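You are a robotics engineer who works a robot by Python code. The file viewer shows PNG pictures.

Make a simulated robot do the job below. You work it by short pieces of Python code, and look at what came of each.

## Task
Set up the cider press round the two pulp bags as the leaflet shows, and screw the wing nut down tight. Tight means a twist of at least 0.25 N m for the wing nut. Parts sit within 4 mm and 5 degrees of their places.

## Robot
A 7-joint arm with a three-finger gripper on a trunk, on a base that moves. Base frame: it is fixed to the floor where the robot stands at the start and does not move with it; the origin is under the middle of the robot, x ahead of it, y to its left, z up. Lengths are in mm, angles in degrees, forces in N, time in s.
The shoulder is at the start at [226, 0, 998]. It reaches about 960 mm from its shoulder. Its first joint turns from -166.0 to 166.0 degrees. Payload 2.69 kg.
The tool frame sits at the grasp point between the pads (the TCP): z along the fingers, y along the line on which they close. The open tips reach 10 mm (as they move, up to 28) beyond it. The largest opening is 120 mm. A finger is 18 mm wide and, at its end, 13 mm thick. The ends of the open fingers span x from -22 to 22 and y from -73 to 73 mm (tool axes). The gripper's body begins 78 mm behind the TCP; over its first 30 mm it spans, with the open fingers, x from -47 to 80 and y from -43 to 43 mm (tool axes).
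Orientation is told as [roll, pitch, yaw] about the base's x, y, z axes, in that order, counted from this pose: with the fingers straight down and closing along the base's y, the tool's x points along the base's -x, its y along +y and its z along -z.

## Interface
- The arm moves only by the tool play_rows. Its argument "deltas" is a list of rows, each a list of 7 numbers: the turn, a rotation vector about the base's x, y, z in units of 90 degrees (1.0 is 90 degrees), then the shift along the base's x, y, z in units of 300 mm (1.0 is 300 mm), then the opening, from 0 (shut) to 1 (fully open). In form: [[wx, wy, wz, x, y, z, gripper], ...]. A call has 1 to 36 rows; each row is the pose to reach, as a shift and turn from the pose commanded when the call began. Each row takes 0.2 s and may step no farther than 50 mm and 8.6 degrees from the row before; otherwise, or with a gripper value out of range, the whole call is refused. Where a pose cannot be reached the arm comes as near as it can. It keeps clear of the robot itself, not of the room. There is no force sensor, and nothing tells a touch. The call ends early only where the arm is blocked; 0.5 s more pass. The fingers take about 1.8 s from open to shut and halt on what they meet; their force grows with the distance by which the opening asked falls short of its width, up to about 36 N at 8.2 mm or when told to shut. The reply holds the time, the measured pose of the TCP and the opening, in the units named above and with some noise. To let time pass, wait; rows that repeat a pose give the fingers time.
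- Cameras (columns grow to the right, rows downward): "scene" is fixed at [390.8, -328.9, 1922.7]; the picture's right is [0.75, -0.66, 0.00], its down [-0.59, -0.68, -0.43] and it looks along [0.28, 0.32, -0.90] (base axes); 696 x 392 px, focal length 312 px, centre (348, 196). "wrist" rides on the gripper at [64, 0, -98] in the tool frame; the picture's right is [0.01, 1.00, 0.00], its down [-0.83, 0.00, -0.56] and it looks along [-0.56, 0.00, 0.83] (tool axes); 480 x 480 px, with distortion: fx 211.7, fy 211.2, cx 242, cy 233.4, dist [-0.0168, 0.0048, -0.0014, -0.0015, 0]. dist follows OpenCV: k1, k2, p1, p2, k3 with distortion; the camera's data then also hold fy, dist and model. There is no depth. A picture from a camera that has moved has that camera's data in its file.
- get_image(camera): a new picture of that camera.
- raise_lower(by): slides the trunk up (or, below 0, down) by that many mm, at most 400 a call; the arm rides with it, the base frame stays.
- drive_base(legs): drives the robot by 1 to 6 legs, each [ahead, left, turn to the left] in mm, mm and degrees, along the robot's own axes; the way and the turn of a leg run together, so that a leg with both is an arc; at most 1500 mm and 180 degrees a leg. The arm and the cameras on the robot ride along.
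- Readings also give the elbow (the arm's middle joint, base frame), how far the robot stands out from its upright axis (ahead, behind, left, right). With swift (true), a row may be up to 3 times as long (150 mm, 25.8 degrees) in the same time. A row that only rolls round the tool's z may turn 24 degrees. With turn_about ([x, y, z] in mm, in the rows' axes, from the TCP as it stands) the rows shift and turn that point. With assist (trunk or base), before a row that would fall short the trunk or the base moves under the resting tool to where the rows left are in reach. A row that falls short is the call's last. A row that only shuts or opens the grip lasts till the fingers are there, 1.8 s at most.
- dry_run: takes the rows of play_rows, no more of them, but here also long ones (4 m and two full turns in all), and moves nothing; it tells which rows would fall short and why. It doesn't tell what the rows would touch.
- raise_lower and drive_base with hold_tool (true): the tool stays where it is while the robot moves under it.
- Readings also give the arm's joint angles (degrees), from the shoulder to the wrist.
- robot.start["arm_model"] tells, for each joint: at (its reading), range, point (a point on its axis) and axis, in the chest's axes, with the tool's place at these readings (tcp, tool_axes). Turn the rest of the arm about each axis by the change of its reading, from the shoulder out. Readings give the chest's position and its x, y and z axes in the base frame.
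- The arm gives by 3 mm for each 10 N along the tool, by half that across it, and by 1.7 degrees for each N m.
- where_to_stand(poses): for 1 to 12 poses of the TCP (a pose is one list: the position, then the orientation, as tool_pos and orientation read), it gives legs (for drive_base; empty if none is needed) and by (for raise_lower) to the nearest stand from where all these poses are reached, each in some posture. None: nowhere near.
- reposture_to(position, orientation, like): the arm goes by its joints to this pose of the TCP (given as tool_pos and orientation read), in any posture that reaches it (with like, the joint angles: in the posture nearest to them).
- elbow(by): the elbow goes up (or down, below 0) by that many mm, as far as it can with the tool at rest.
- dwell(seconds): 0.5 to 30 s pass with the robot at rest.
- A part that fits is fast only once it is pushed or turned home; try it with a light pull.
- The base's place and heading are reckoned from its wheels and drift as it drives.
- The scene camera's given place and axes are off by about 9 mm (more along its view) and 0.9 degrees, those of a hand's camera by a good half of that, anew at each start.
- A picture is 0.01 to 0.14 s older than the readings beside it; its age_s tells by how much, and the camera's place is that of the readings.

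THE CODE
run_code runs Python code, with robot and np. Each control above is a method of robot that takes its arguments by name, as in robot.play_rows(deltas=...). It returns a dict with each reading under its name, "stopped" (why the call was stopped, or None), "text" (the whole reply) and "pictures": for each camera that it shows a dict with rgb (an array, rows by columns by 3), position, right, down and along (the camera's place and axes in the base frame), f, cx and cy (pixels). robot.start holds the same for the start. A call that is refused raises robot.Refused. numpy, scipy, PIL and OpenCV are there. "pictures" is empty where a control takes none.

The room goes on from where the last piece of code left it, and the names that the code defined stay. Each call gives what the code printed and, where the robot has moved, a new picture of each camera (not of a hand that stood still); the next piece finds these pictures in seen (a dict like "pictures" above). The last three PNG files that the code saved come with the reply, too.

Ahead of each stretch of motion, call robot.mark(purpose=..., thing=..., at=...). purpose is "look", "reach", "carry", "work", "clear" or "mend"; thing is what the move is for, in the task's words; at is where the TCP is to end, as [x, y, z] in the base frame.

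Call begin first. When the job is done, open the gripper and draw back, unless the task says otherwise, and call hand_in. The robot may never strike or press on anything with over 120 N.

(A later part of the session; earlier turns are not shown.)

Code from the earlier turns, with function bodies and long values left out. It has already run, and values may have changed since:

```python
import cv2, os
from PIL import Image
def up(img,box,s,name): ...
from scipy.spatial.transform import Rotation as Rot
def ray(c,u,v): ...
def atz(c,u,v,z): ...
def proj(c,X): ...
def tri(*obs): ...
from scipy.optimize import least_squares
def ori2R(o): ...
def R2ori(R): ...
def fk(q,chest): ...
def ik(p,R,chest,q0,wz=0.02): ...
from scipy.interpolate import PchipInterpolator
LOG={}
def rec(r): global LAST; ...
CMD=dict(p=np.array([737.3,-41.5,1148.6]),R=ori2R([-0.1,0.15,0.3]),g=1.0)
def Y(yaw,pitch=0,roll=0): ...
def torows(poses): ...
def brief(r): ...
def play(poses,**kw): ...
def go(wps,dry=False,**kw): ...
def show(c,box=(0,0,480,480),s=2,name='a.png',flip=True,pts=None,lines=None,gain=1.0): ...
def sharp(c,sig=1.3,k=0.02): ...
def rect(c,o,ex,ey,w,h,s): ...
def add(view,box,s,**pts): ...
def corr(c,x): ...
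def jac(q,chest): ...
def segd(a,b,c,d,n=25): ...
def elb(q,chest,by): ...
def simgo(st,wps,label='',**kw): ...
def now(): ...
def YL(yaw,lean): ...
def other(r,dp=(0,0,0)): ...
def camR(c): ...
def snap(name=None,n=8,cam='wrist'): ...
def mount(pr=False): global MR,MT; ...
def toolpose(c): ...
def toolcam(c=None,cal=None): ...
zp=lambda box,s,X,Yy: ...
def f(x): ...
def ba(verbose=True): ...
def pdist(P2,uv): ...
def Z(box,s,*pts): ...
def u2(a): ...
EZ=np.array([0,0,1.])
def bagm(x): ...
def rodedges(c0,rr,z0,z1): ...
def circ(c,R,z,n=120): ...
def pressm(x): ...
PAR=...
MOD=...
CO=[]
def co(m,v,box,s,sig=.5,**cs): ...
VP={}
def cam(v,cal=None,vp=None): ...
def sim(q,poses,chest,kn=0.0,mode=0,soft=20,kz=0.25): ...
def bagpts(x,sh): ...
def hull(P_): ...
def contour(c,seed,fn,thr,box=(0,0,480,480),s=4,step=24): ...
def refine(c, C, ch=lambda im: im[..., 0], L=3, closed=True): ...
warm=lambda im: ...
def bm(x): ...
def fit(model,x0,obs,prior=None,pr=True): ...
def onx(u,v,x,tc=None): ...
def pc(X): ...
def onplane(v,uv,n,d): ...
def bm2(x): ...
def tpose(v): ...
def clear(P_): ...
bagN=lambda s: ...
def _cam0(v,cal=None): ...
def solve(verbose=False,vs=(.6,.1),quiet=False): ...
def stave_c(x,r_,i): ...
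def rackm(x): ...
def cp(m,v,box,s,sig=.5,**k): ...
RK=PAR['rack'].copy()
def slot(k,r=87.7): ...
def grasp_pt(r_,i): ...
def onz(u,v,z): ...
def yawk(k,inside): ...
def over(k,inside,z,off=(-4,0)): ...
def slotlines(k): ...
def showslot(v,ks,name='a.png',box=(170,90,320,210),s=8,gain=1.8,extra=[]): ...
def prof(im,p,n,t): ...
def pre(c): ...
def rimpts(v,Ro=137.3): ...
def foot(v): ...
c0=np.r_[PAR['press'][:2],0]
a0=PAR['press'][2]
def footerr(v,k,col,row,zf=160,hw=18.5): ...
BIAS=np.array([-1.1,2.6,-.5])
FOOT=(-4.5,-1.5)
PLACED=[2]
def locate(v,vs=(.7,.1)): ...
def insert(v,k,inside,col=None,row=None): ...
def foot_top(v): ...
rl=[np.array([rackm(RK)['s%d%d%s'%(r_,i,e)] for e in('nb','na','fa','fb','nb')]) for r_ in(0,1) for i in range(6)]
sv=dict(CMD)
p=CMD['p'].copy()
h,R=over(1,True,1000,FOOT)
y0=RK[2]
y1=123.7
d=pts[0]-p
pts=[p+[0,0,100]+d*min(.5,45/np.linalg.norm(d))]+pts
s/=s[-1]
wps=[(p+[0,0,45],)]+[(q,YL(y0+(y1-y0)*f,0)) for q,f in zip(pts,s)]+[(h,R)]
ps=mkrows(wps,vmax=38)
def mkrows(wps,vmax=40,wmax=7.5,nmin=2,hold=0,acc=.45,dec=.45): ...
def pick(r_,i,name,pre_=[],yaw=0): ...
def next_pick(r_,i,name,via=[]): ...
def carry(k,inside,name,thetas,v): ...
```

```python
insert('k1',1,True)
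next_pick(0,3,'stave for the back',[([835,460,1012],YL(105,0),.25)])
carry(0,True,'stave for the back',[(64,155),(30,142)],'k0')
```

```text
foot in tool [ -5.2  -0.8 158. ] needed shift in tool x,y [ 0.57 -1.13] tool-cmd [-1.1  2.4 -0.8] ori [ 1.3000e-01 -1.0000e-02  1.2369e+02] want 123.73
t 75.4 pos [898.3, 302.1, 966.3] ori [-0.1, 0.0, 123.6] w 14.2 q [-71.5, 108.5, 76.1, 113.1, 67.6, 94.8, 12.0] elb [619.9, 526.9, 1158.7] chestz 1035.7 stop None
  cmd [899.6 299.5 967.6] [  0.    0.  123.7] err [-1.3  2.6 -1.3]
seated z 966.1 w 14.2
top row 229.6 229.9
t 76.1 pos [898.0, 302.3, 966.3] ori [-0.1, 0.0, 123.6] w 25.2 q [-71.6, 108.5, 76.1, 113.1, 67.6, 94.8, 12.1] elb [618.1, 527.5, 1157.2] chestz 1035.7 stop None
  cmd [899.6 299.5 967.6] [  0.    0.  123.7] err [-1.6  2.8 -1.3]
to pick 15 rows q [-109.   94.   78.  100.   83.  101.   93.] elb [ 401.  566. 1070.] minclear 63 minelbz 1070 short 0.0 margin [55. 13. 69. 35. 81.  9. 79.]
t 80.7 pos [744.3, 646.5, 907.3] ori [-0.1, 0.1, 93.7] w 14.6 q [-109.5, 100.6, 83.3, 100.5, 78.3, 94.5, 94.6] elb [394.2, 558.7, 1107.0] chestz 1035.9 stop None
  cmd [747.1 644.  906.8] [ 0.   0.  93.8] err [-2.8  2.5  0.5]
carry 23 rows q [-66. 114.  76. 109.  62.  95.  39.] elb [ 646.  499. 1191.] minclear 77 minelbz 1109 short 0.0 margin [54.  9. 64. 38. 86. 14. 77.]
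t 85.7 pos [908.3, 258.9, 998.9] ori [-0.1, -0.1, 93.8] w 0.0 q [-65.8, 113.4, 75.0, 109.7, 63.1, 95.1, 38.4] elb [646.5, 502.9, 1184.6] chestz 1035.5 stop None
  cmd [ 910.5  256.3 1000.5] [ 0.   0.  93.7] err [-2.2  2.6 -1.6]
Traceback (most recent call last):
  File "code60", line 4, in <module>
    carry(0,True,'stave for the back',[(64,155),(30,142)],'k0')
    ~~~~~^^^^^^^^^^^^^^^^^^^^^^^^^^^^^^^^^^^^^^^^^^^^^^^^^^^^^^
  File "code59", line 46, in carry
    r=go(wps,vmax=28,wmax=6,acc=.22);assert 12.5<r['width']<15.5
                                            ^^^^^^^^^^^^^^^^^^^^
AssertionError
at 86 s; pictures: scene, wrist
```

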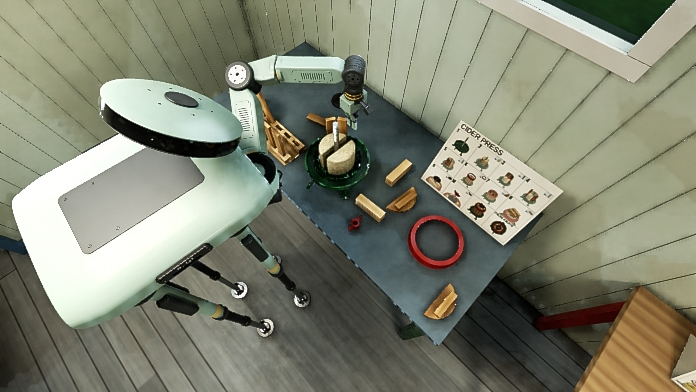

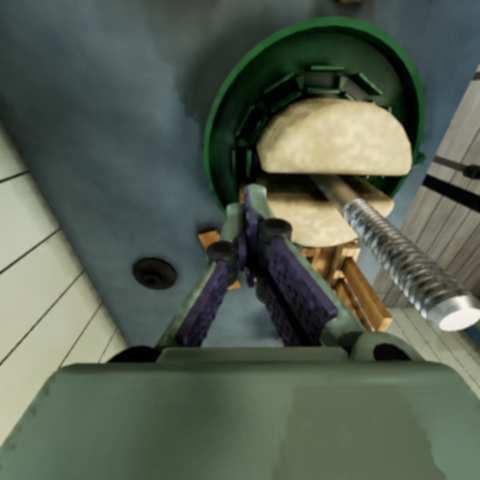

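```python
snap('d2',10);snap('s3',8,'scene')
a_=np.hstack([cv2.resize(sharp(LOG[v],1,.02)['rgb'][120:300,195:305],None,fx=4,fy=4,interpolation=cv2.INTER_CUBIC) for v in('t0','pk02','pk03')])
Image.fromarray(a_).save('a.png')
show(cam('s3'),(220,30,400,200),7,'b.png',flip=False,lines=rl)
show(sharp(cam('d2'),1,.02),(120,210,410,360),5,'c.png',flip=False)
for v in('t0','pk02','pk03'): print(toolpose(v)[0]-LOG[v]['cp'],LOG[v]['width'])
```

```text
[-1.47658114  2.24843411 -0.61442458] 14.1
[-0.51886735  2.21970674 -2.52544615] 14.2
[-3.21333709  4.11810629  0.04538467] 14.6
at 86 s; pictures: a.png, b.png, c.png
```

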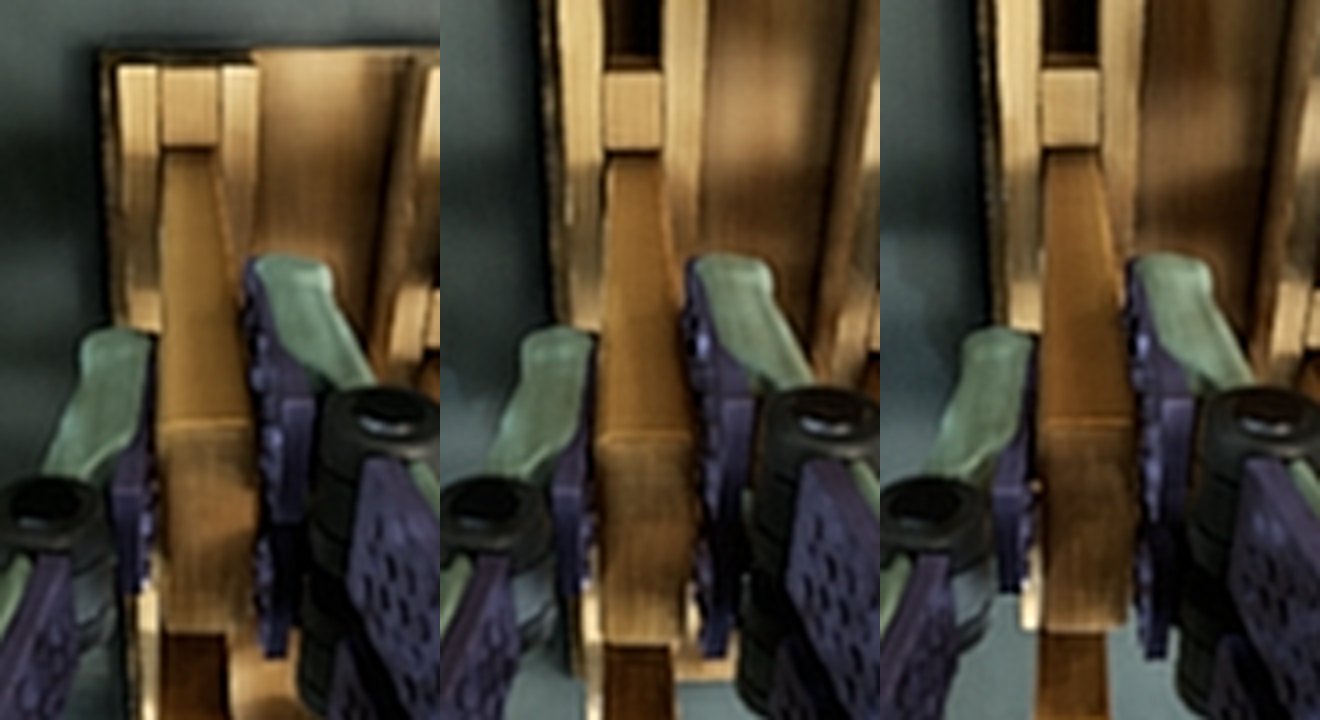

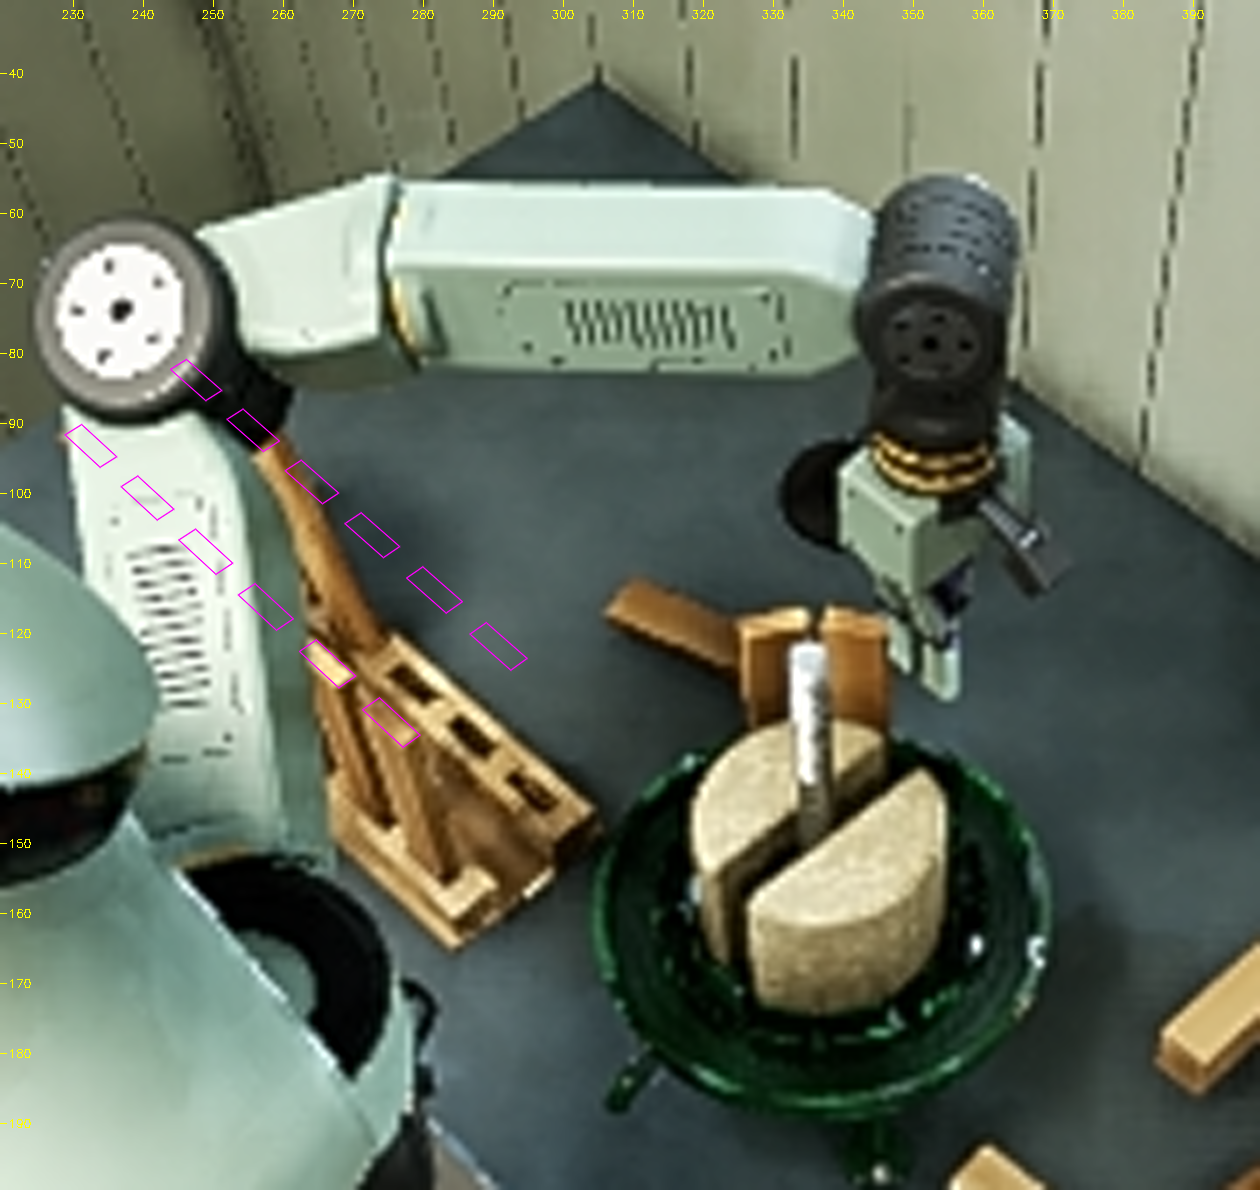

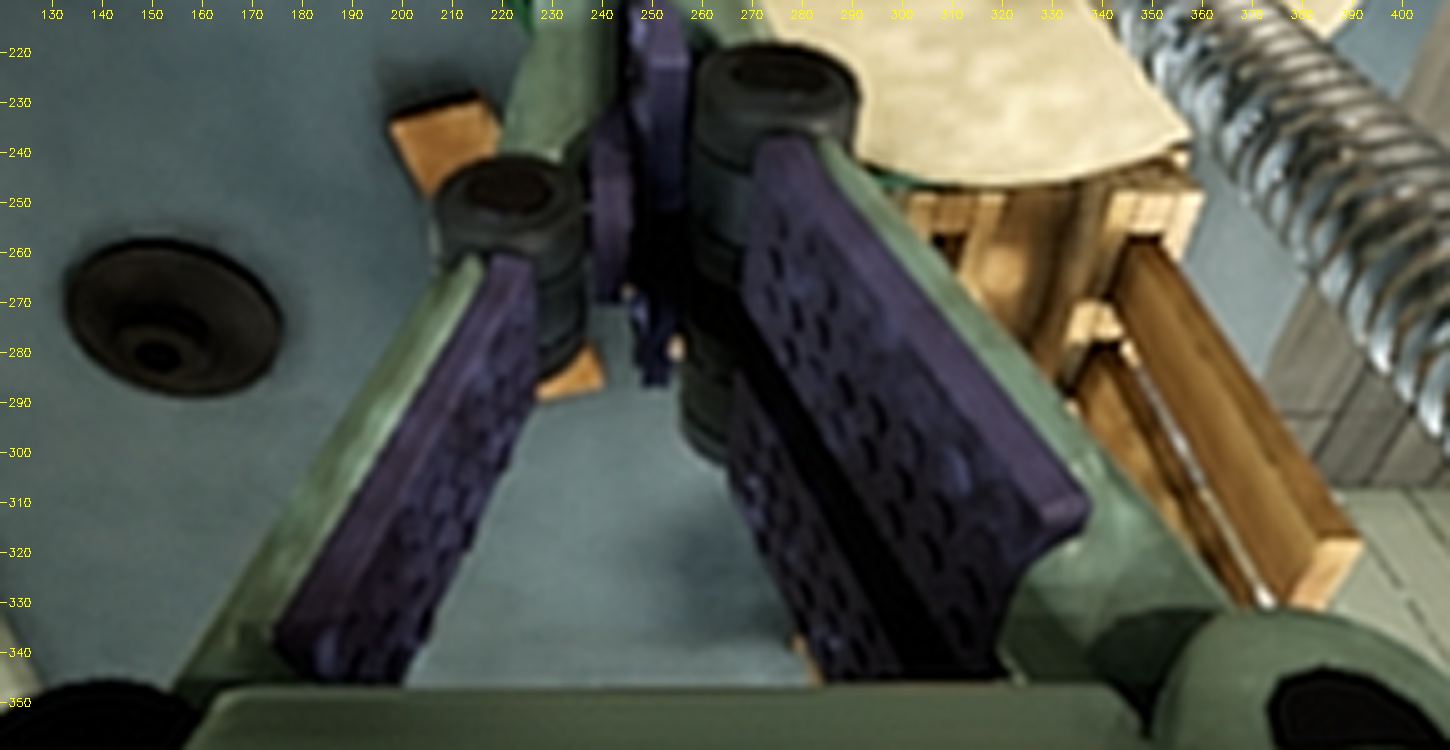

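```python
g=grasp_pt(0,3)-BIAS
robot.mark(purpose='mend',thing='stave left leaning in the rack',at=(g+[0,0,85]).round().tolist())
wps=[(CMD['p']+[8,15,24],None,.05),([860,440,1020],None,.25),(g+[0,0,88]-20*u2(RK[2]),YL(RK[2],0),.4)]
simgo(now(),wps,'back')
go(wps)
snap('m1',10);snap('s4',8,'scene')
show(sharp(cam('m1'),1,.02),(170,100,370,360),5,'a.png',flip=False,lines=rl)
show(cam('s4'),(220,50,330,180),9,'b.png',flip=False,lines=rl)
```

```text
back 13 rows q [-108.  103.   72.   98.   74.  105.   92.] elb [ 409.  558. 1125.] minclear 89 minelbz 1125 short 0.0 margin [56. 10. 73. 40. 90.  9. 80.]
t 89.2 pos [746.4, 625.6, 994.7] ori [0.1, 0.0, 93.9] w 48.0 q [-108.1, 105.1, 73.7, 98.0, 72.3, 103.4, 92.3] elb [403.7, 553.6, 1137.0] chestz 1033.6 stop None
  cmd [748.4 624.1 994.8] [ 0.   0.  93.8] err [-2.   1.5 -0.1]
at 89 s; pictures: scene, wrist, a.png, b.png
```

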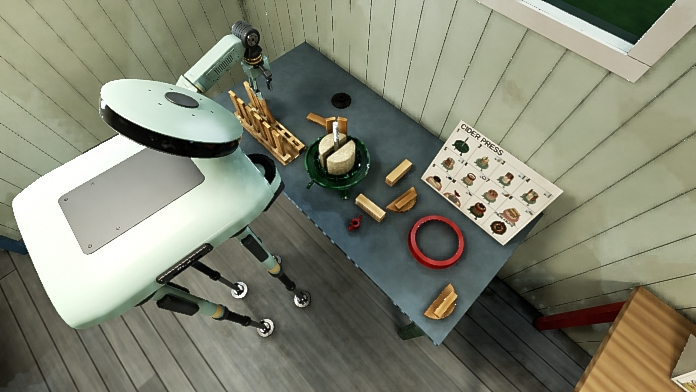

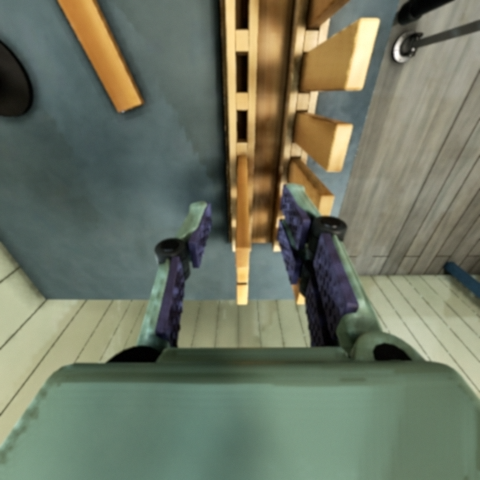

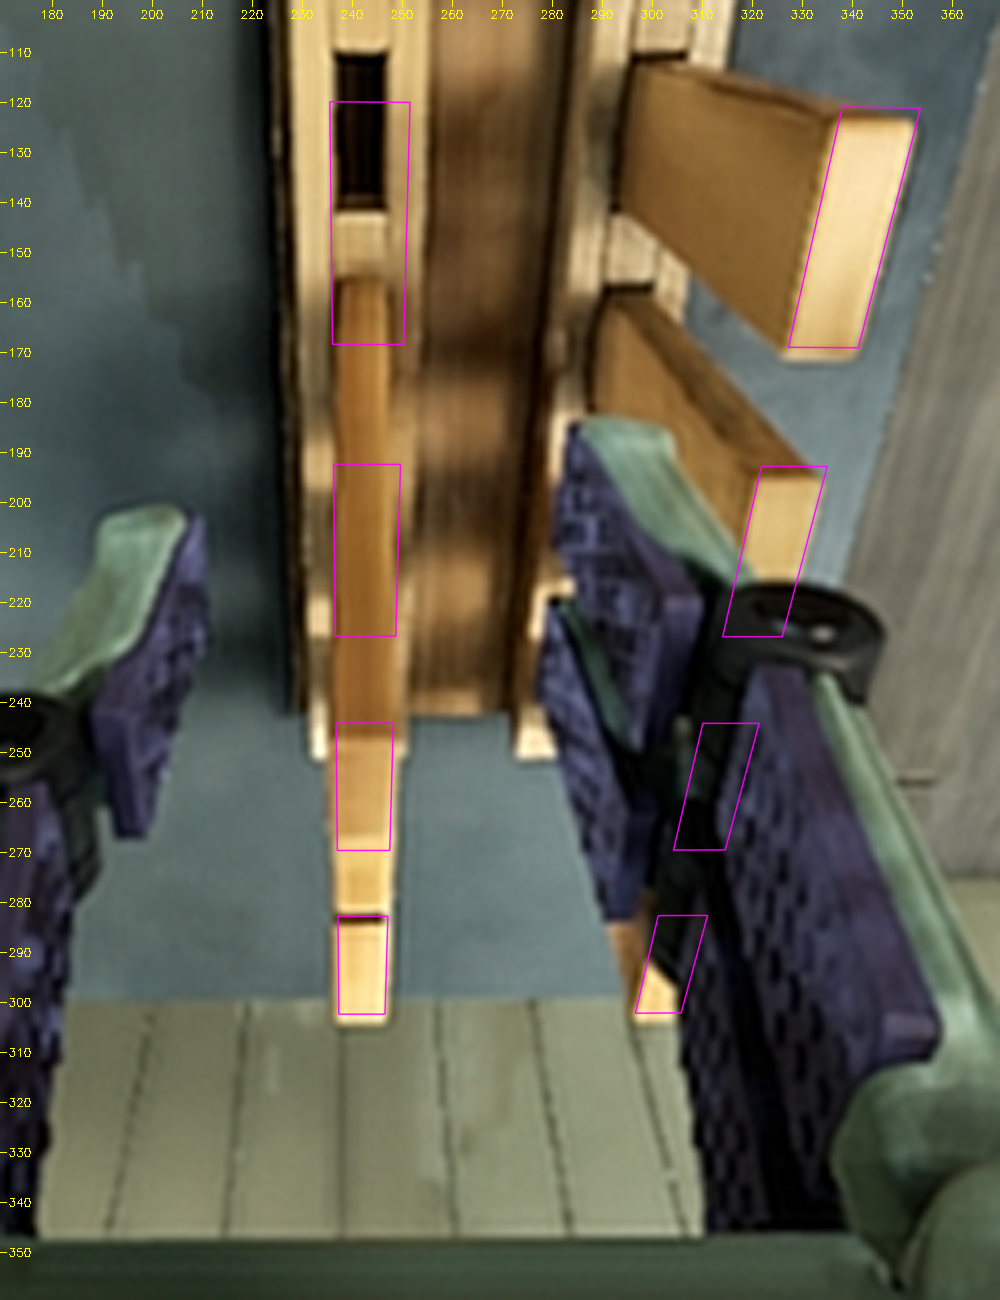

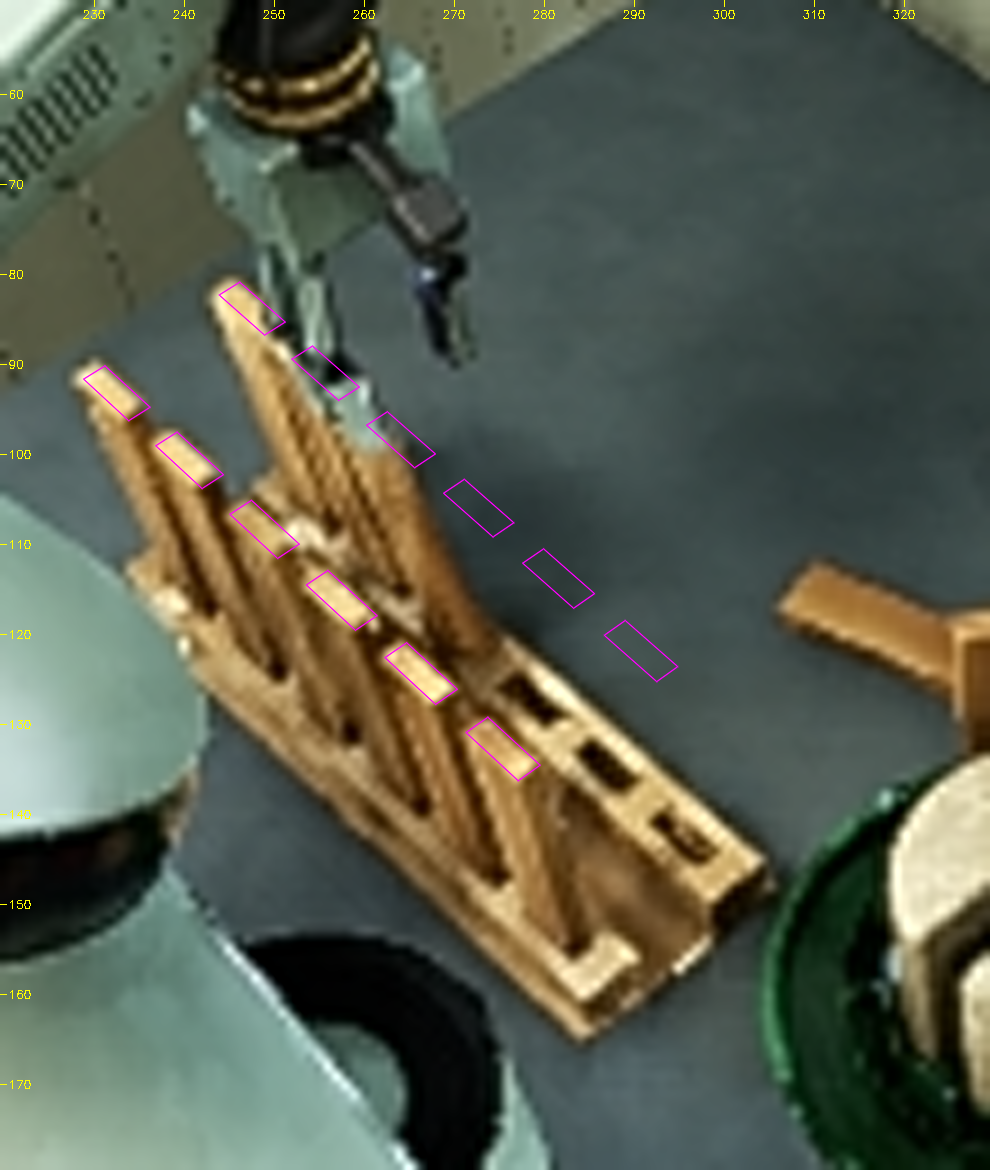

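```python
cp('rack','m1',(170,100),5,s12nb=(838,118),s12na=(917,121),s12fb=(785,359),s12fa=(856,360),s13nb=(757,476),s13na=(824,477),s05fb=(335,1023),s05fa=(388,1023),s05nb=(334,924),s05na=(388,924),s15fb=(634,1022),s15fa=(678,1022))
for v in('k1','d1'): pass
solve()
c0=np.r_[PAR['press'][:2],0];a0=PAR['press'][2];RK=PAR['rack'].copy()
cm=cam('m1');o=stave_c(RK,0,3);ur=u2(RK[2]);nr=u2(RK[2]+90)
def inrow(row,z=None,col=242.3):
    o_,d=ray(cm,col,row);X=o_+d*(z-o_[2])/d[2];return np.array([(X-o)@ur,(X-o)@nr,z]).round(1)
print('socket2 far edge',inrow(141.8,775),'foot',inrow(154.8,775))
for z in(925,930,935,940): print('top near',inrow(247,z),np.linalg.norm(inrow(247,z)-inrow(154.8,775)).round(1),'far',inrow(266.8,z-10))
print('stave4 far',inrow(282,912))
show(sharp(cm,1,.02),(225,140,265,310),8,'a.png',flip=False)
```

```text
w [-3.33 -2.83 -7.98  0.26  0.24  0.13] sd [0.3 0.2 0.3 0.1 0.1 0.1]
o [ 5.79  5.64  0.13  0.02  2.73  0.    0.64  1.63 -0.06] sd [1.9 2.3 0.2 1.  1.4 0.1 0.6 1.  0.1]
press [823.61 258.01   3.78 134.28 826.34  97.91  77.78 833.2    9.81] sd [0.4 0.4 0.2 0.2 0.5 0.2 0.2 0.5 0.1]
zt [736.3] sd [1.8]
rack [758.31 473.37  93.94  59.89  79.82  37.66  12.52 916.09] sd [0.4 0.4 0.1 0.2 0.4 0.2 0.2 0.6]
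ro [136.8   0.5] sd [0.2 0.5]
{'press p1': 1.4, 'press p2': 1.6, 'press p3': 1.4, 'press p4': 2.2, 'press q1': 1.6, 'pts r0': 1.3, 'press r0': 2.6, 'rack r0': 1.3, 'vp r0': 1.6, 'bag2 w1': 1.3, 'press w1': 1.3}
socket2 far edge [-39.7   0.8 775. ] foot [-21.7   0.9 775. ]
top near [3.56e+01 1.00e-01 9.25e+02] 160.6 far [7.24e+01 4.00e-01 9.15e+02]
top near [ 31.8   0.  930. ] 164.0 far [6.78e+01 4.00e-01 9.20e+02]
top near [ 28.  -0. 935.] 167.5 far [6.32e+01 3.00e-01 9.25e+02]
top near [ 2.42e+01 -1.00e-01  9.40e+02] 171.3 far [5.86e+01 2.00e-01 9.30e+02]
stave4 far [1.009e+02 6.000e-01 9.120e+02]
at 89 s; pictures: a.png
```

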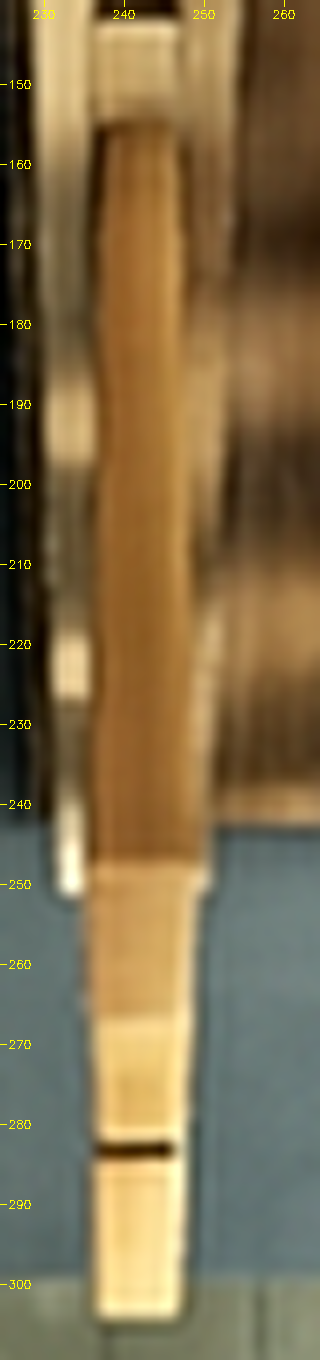

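```python
g=np.r_[o[:2],0]+35.1*ur+922.8*EZ-BIAS;Rl=YL(RK[2],17)
robot.mark(purpose='mend',thing='stave left leaning in the rack',at=g.round().tolist())
wps=[(g-45*Rl[:,2],Rl,.3),(g,Rl,.25)]
simgo(now(),wps,'in')
r=play(mkrows(wps,vmax=28)+[(g,Rl,0.0)])
snap('m2',6)
go([(g+[0,0,8],)],vmax=4)
snap('m3',6)
a_=np.hstack([cv2.resize(sharp(LOG[v],1,.02)['rgb'][120:320,195:305],None,fx=5,fy=5,interpolation=cv2.INTER_CUBIC) for v in('m2','m3')])
Image.fromarray(a_).save('a.png')
```

```text
in 6 rows q [-104.   99.   83.   77.   67.  104.  108.] elb [ 434.  569. 1092.] minclear 103 minelbz 1092 short 0.0 margin [56. 19. 64. 52. 92.  7. 62.]
t 91.9 pos [743.5, 685.5, 923.0] ori [0.0, 16.8, 94.0] w 14.0 q [-103.4, 100.2, 85.9, 77.5, 64.9, 102.1, 109.0] elb [433.4, 571.5, 1104.8] chestz 1037.8 stop None
  cmd [744.7 685.  923.3] [ 0.  17.  93.9] err [-1.2  0.5 -0.3]
t 92.9 pos [743.9, 687.7, 931.5] ori [0.0, 16.8, 94.0] w 14.0 q [-103.2, 100.8, 85.4, 76.8, 64.6, 102.9, 109.1] elb [432.3, 567.7, 1107.7] chestz 1037.8 stop None
  cmd [744.7 685.  931.3] [ 0.  17.  93.9] err [-0.8  2.7  0.2]
at 93 s; pictures: scene, wrist, a.png
```

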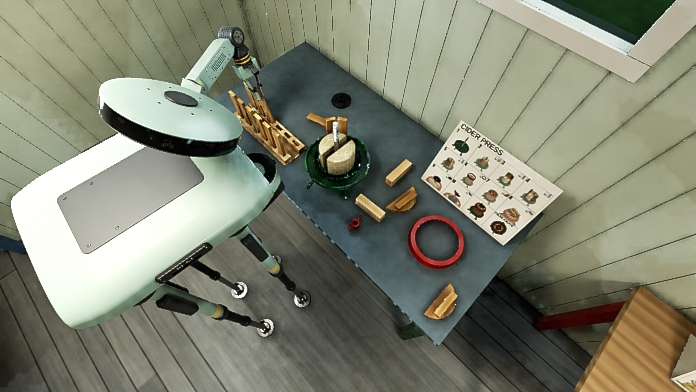

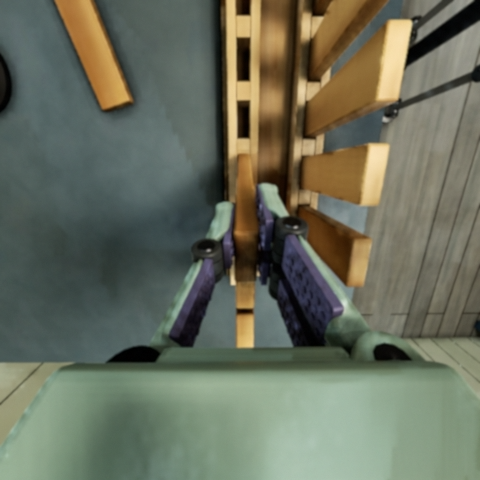

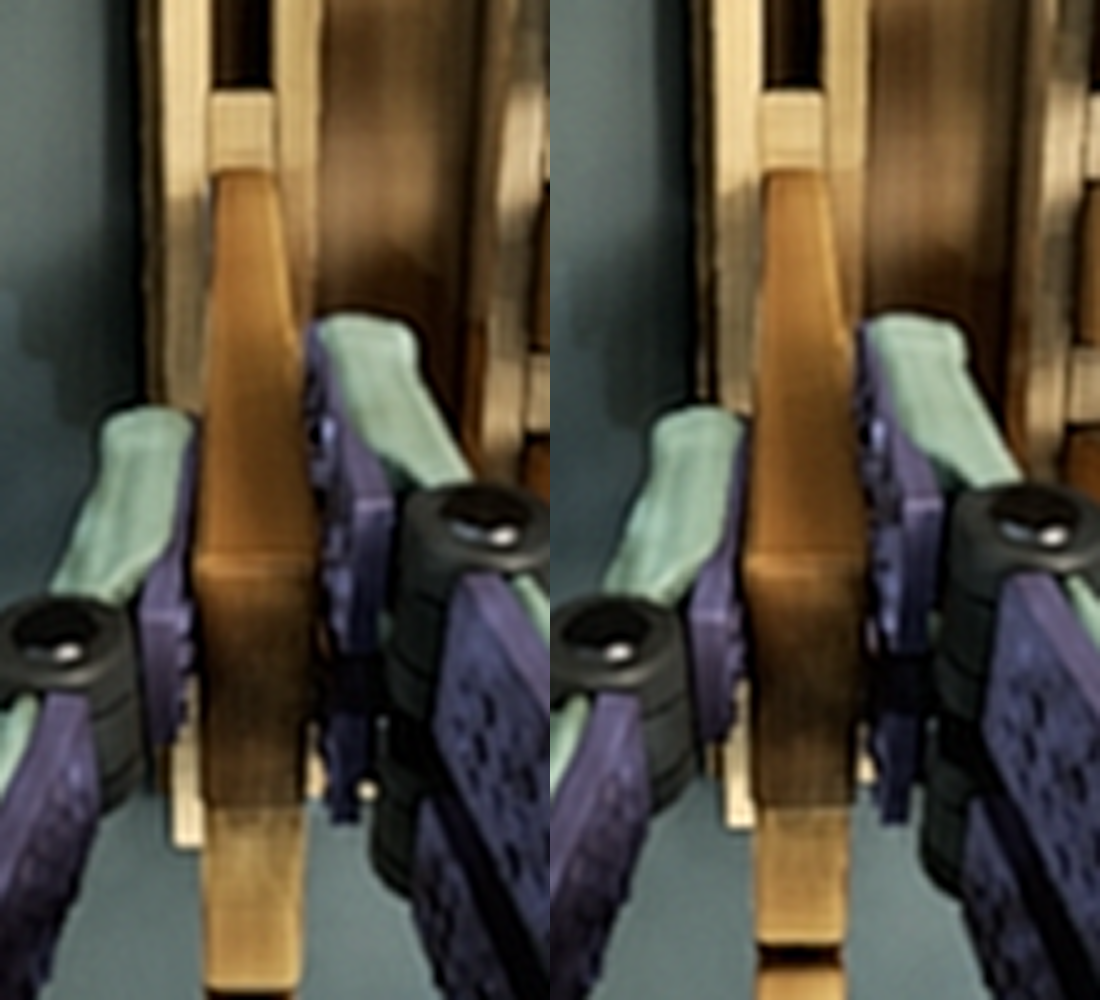

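```python
def finish(v,k):
    snap(v,10);locate(v);fc=foot(v);print('foot px',np.round(fc,2),'top',foot_top(v))
    footerr(v,k,fc[0],fc[1],158)
    showslot(v,[(k-1)%12,k,(k+1)%12],'a.png',(205,105,285,185),9,gain=1.6)
p=CMD['p'].copy();h,R=over(0,True,1000,(-7.3,-1.2))
robot.mark(purpose='carry',thing='stave for the back',at=(h-[0,0,33]).round().tolist())
P_=lambda t,rr:c0+rr*u2(a0+t)+1010*EZ-BIAS
wps=[(p+[0,-4,40],),(p+[35,-70,74],YL(RK[2],8)),(P_(64,160),YL(RK[2],0)),(P_(30,142),),(h+26*u2(a0)+[0,0,6],R),(h,R)]
simgo(now(),wps,'carry',vmax=28,wmax=6,acc=.22)
r=go(wps,vmax=28,wmax=6,acc=.22);assert 12.5<r['width']<15.5
finish('k0',0)
```

```text
carry 24 rows q [-66. 114.  76. 109.  63.  94.  38.] elb [ 648.  498. 1193.] minclear 78 minelbz 1110 short 0.0 margin [ 60.   9.  62.  38. 100.  10.  63.]
t 98.1 pos [910.0, 254.9, 998.6] ori [0.0, 0.1, 93.9] w 14.0 q [-64.8, 111.9, 74.1, 109.4, 64.0, 96.5, 37.2] elb [653.0, 499.1, 1181.5] chestz 1034.0 stop None
  cmd [ 911.5  253.8 1000.5] [ 0.   0.  93.8] err [-1.5  1.1 -1.9]
locate 69 [ 0.24  0.1  -0.01 -0.03  0.01  0.  ] med 0.18
foot px [243.45 151.75  12.8 ] top 232.8
foot in tool [ -5.2   0.3 158. ] needed shift in tool x,y [-2.69 -1.93] tool-cmd [-1.7  2.1 -0.3] ori [-9.000e-02  5.000e-02  9.393e+01] want 93.78
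at 98 s; pictures: scene, wrist, a.png
```

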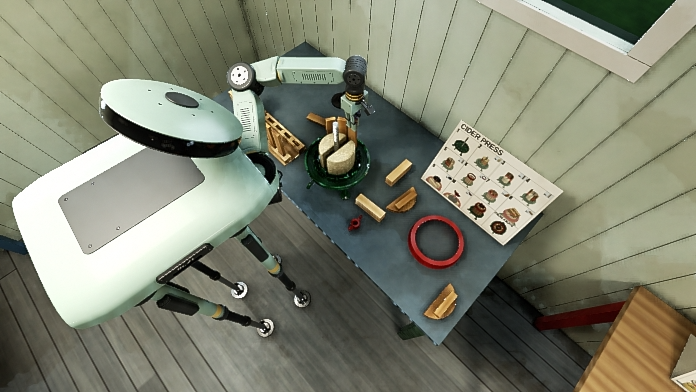

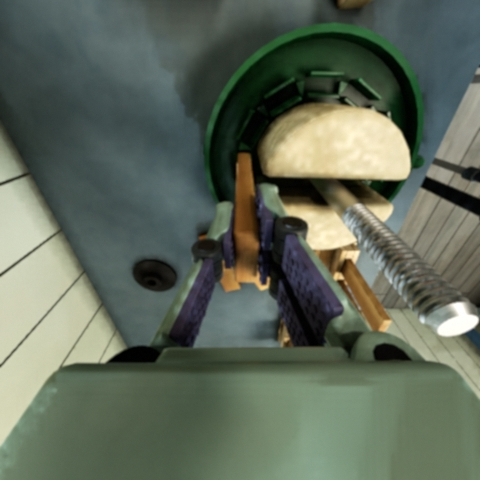

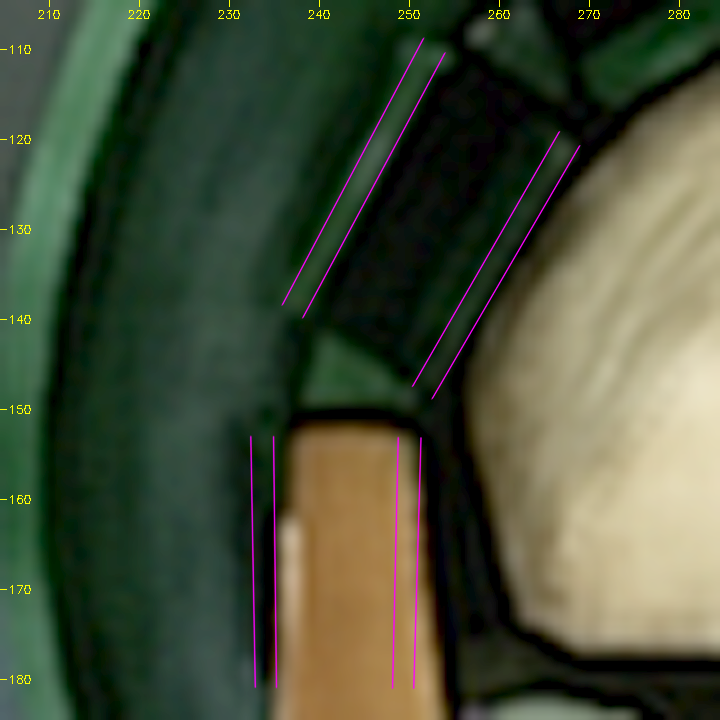

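```python
insert('k0',0,True)
p=CMD['p'].copy();R=CMD['R'];g=grasp_pt(0,4)-BIAS
robot.mark(purpose='clear',thing='stave',at=(p+[0,0,50]).round().tolist())
play([(p,R,0.21)])
robot.mark(purpose='reach',thing='stave for the back',at=g.round().tolist())
wps=[(p+[0,0,50],R,.22),([850,450,1014],None,.25),(g+[0,0,60]-10*u2(RK[2]),YL(RK[2],0),.3)]
simgo(now(),wps,'to pick');go(wps)
snap('m4',8)
show(sharp(cam('m4'),1,.02),(190,120,350,320),5,'a.png',flip=False,lines=[np.array([rackm(RK)['s%d%d%s'%(r_,i,e)] for e in('nb','na','fa','fb','nb')]) for r_ in(0,1) for i in range(4,6)])
```

```text
foot in tool [ -5.2   0.3 158. ] needed shift in tool x,y [-2.69 -1.93] tool-cmd [-1.7  2.1 -0.3] ori [-9.000e-02  5.000e-02  9.393e+01] want 93.78
t 99.9 pos [911.9, 257.9, 966.6] ori [0.0, 0.4, 93.9] w 14.0 q [-65.2, 109.5, 77.1, 111.6, 66.9, 93.9, 37.0] elb [653.8, 507.4, 1163.1] chestz 1034.0 stop None
  cmd [913.3 256.6 967.1] [ 0.   0.  93.8] err [-1.4  1.3 -0.5]
seated z 966.5 w 14.0
top row 233.0 232.8
t 100.6 pos [912.1, 257.8, 966.5] ori [-0.4, -0.1, 93.8] w 25.1 q [-65.2, 109.7, 77.1, 111.8, 67.2, 93.8, 36.8] elb [654.6, 507.9, 1165.6] chestz 1034.0 stop None
  cmd [913.3 256.6 967.1] [ 0.   0.  93.8] err [-1.2  1.2 -0.6]
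to pick 16 rows q [-106.  100.   76.   87.   80.  105.  102.] elb [ 421.  566. 1105.] minclear 64 minelbz 1105 short 0.0 margin [58. 11. 71. 37. 84.  9. 70.]
t 104.3 pos [742.2, 697.1, 969.7] ori [0.2, 0.0, 93.6] w 34.8 q [-105.6, 102.5, 78.2, 86.5, 77.9, 102.5, 103.3] elb [420.4, 561.8, 1121.7] chestz 1034.4 stop None
  cmd [743.9 695.8 966.6] [ 0.   0.  93.9] err [-1.7  1.3  3.1]
at 104 s; pictures: scene, wrist, a.png
```

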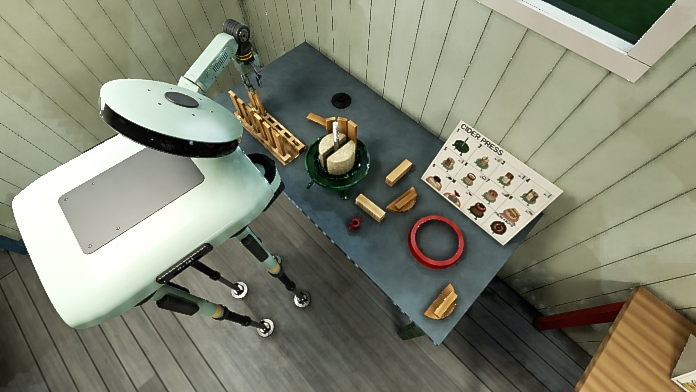

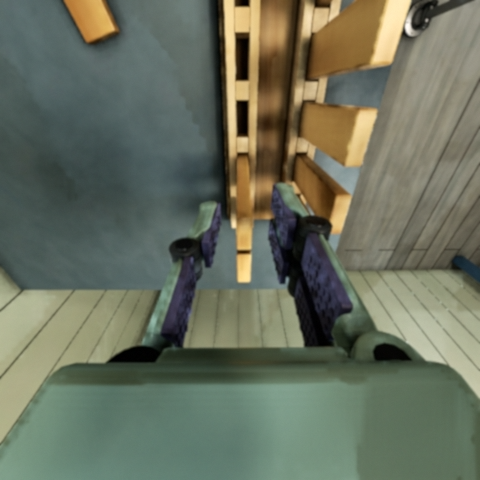

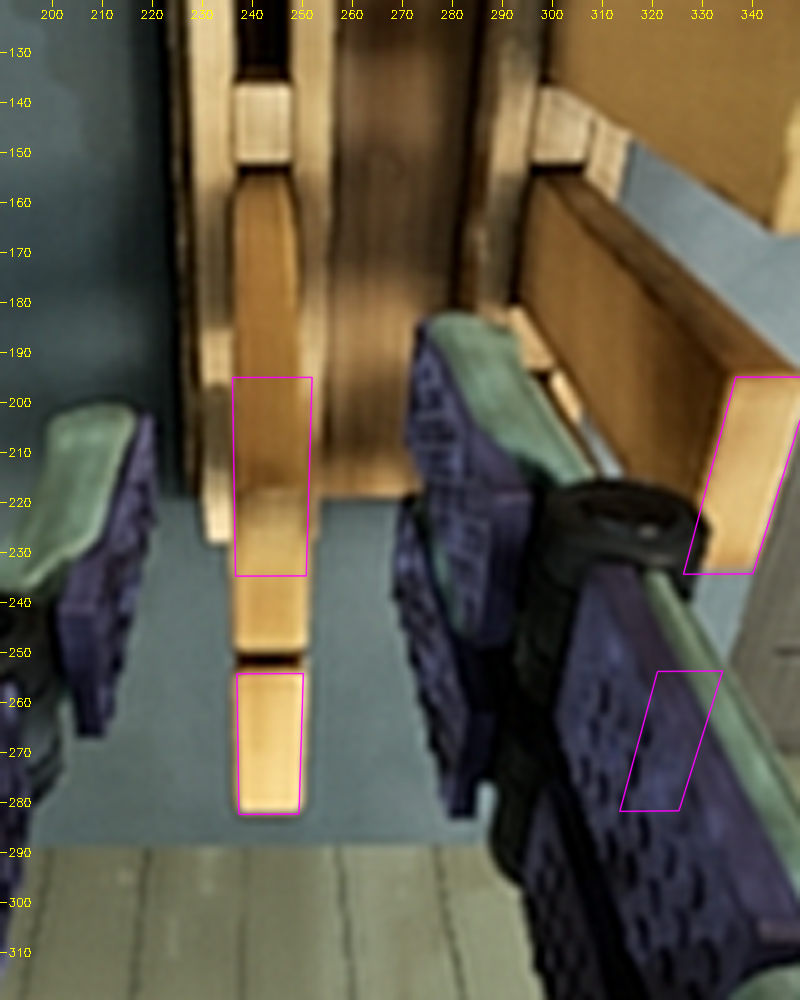

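```python
cm=cam('m4');o=stave_c(RK,0,4)
print(inrow(217.5,918.5,243.8),inrow(249.7,913.5,243.8),inrow(153.8,772,242),'ref',inrow(253.3,916,243.8),inrow(282.4,916,243.8))
tn=inrow(217.5,918.5,243.8)[0];tf=inrow(249.7,913.5,243.8)[0];tc_=(tn+tf)/2+.6;tilt=np.degrees(np.arctan2(tc_,916-762));print(tc_,tilt)
Rl=YL(RK[2],tilt);g=np.r_[o[:2],0]+tc_*ur+916*EZ+10*Rl[:,2]+5.5*Rl[:,0]-BIAS
r=play(mkrows([(g-38*Rl[:,2],Rl,.28),(g,Rl,.25)],vmax=28)+[(g,Rl,0.0)])
snap('m5',4)
g0=np.r_[o[:2],906]-5.5*ur-BIAS
r=go([(g0+[0,0,12],YL(RK[2],0))],vmax=10,wmax=3)
snap('m6',4)
a_=np.hstack([cv2.resize(sharp(LOG[v],1,.02)['rgb'][120:320,195:305],None,fx=4,fy=4,interpolation=cv2.INTER_CUBIC) for v in('m5','m6')])
Image.fromarray(a_).save('a.png')
```

```text
[ 1.000e-01 -1.000e-01  9.185e+02] [3.760e+01 3.000e-01 9.135e+02] [-1.74e+01 -2.00e-01  7.72e+02] ref [4.00e+01 2.00e-01 9.16e+02] [7.89e+01 5.00e-01 9.16e+02]
19.450000000000003 7.198269932561646
t 106.6 pos [741.3, 725.1, 906.4] ori [0.0, 7.1, 93.6] w 14.4 q [-103.5, 99.3, 85.5, 77.8, 75.1, 98.9, 110.8] elb [433.3, 568.2, 1095.6] chestz 1033.7 stop None
  cmd [742.1 722.5 907.3] [ 0.   7.2 93.9] err [-0.8  2.6 -0.9]
t 108.0 pos [742.1, 705.1, 916.6] ori [0.1, 0.2, 93.8] w 13.9 q [-106.5, 101.8, 84.8, 87.7, 78.2, 95.8, 104.2] elb [412.7, 564.2, 1111.2] chestz 1033.7 stop None
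  cmd [743.3 704.3 918.5] [ 0.   0.  93.9] err [-1.2  0.8 -1.9]
at 108 s; pictures: scene, wrist, a.png
```

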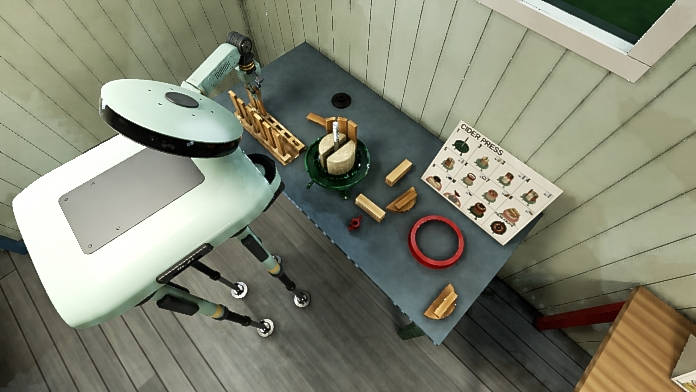

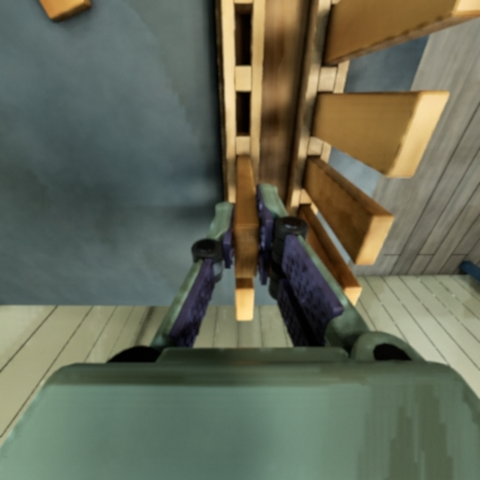

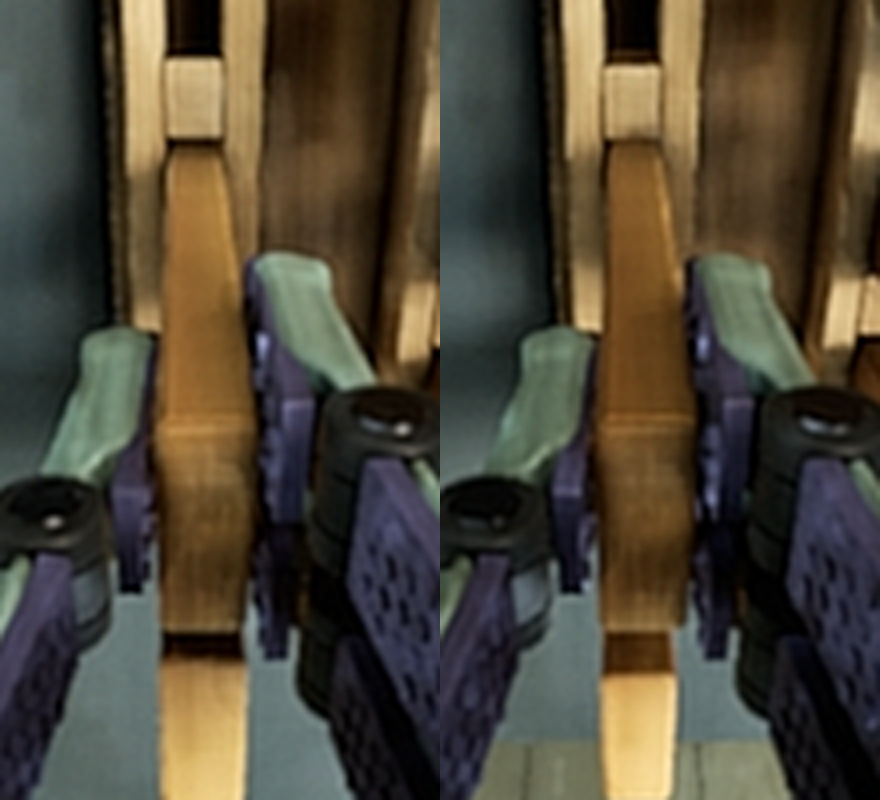

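```python
FOOT=(-4.7,-.8)
def carry(k,inside,name,thetas,v):
    p=CMD['p'].copy();p[2]=906.5;h,R=over(k,inside,1000,FOOT);y0=RK[2];y1=(yawk(k,inside)-y0+180)%360-180+y0
    robot.mark(purpose='carry',thing=name,at=(h-[0,0,33]).round().tolist())
    pts=[c0+rr*u2(a0+t)+1010*EZ-BIAS for t,rr in thetas]+[h+26*u2(a0+30*k)+[0,0,6]]
    d=pts[0]-p;d[2]=0;pts=[p+[0,0,100]+d*min(.5,45/np.linalg.norm(d))]+pts
    s=np.cumsum([np.linalg.norm(b-a) for a,b in zip([p+[0,0,55]]+pts,pts)]);s/=s[-1]
    wps=[(p+[0,0,55],)]+[(q,YL(y0+(y1-y0)*f,0)) for q,f in zip(pts,s)]+[(h,R)]
    simgo(now(),wps,'carry',vmax=30,wmax=6,acc=.25)
    r=go(wps,vmax=30,wmax=6,acc=.25);assert 12.5<r['width']<15.5
    finish(v,k)
def testlift():
    r=go([(CMD['p']+[0,0,12],)],vmax=8);assert 12.5<r['width']<15.5
carry(11,True,'stave for the back',[(58,165),(20,145),(-8,138)],'k11')
```

```text
carry 25 rows q [-61. 114.  74. 111.  62.  95.  62.] elb [ 668.  486. 1188.] minclear 78 minelbz 1114 short 0.0 margin [57.  9. 63. 36. 86. 13. 67.]
t 113.4 pos [897.9, 212.5, 998.8] ori [0.0, -0.1, 63.7] w 13.9 q [-60.1, 110.5, 72.4, 111.8, 64.3, 97.6, 60.0] elb [675.9, 491.6, 1171.7] chestz 1035.0 stop None
  cmd [ 900.6  212.8 1000.5] [ 0.   0.  63.8] err [-2.7 -0.3 -1.7]
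locate 54 [-0.14  0.23 -0.01 -0.03 -0.03 -0.  ] med 0.13
foot px [242.98 150.9   13.45] top 223.5
foot in tool [ -4.2  -0.3 158. ] needed shift in tool x,y [-1.79 -0.09] tool-cmd [-1.2  0.8 -0.2] ori [ 0.09 -0.13 63.74] want 63.78
at 113 s; pictures: scene, wrist, a.png
```

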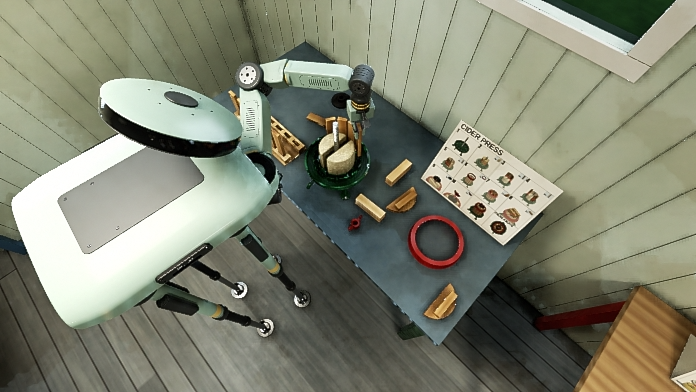

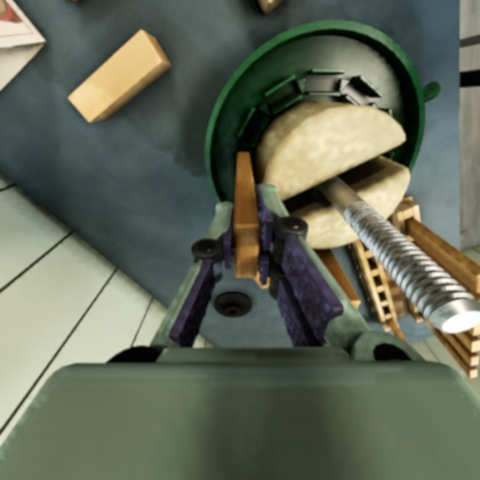

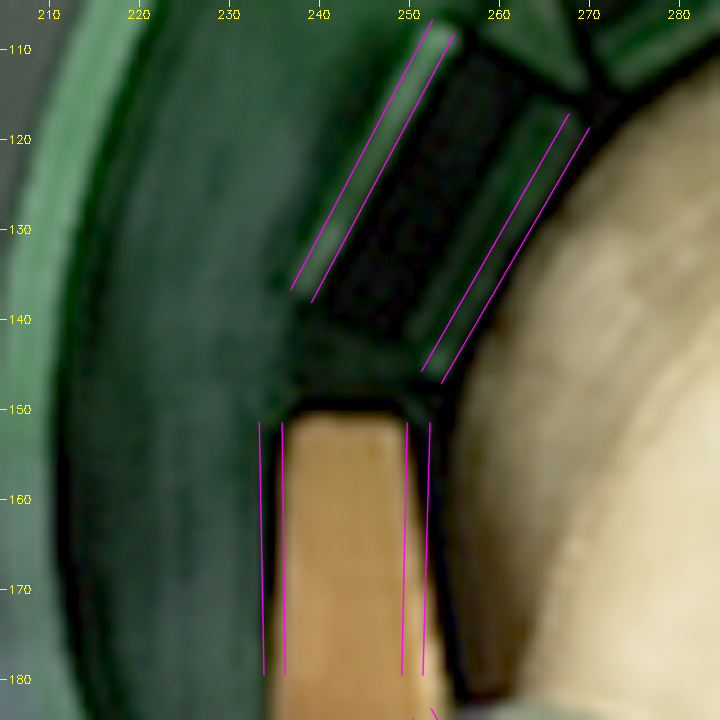

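```python
insert('k11',11,True)
next_pick(0,5,'stave for the back',[([905,320,1018],YL(75,0),.24),([830,540,1005],YL(90,0),.26)])
testlift()
carry(10,True,'stave for the back',[(55,170),(15,146),(-20,142),(-44,132)],'k10')
```

```text
foot in tool [ -4.2  -0.3 158. ] needed shift in tool x,y [-1.79 -0.09] tool-cmd [-1.2  0.8 -0.2] ori [ 0.09 -0.13 63.74] want 63.78
t 115.3 pos [900.3, 213.1, 978.3] ori [-0.4, -0.1, 63.6] w 13.9 q [-60.4, 108.8, 74.5, 113.7, 66.7, 95.6, 59.7] elb [677.5, 490.9, 1160.9] chestz 1035.4 stop None
  cmd [901.5 214.4 967. ] [ 0.   0.  63.8] err [-1.2 -1.3 11.3]
seated z 978.1 w 13.9
top row 222.4 223.5
Traceback (most recent call last):
  File "code69", line 2, in <module>
    insert('k11',11,True)
    ~~~~~~^^^^^^^^^^^^^^^
  File "code57", line 37, in insert
    assert z<970.3 and abs(top-foot_top(v))<3
           ^^^^^^^^^^^^^^^^^^^^^^^^^^^^^^^^^^
AssertionError
at 115 s; pictures: scene, wrist
```

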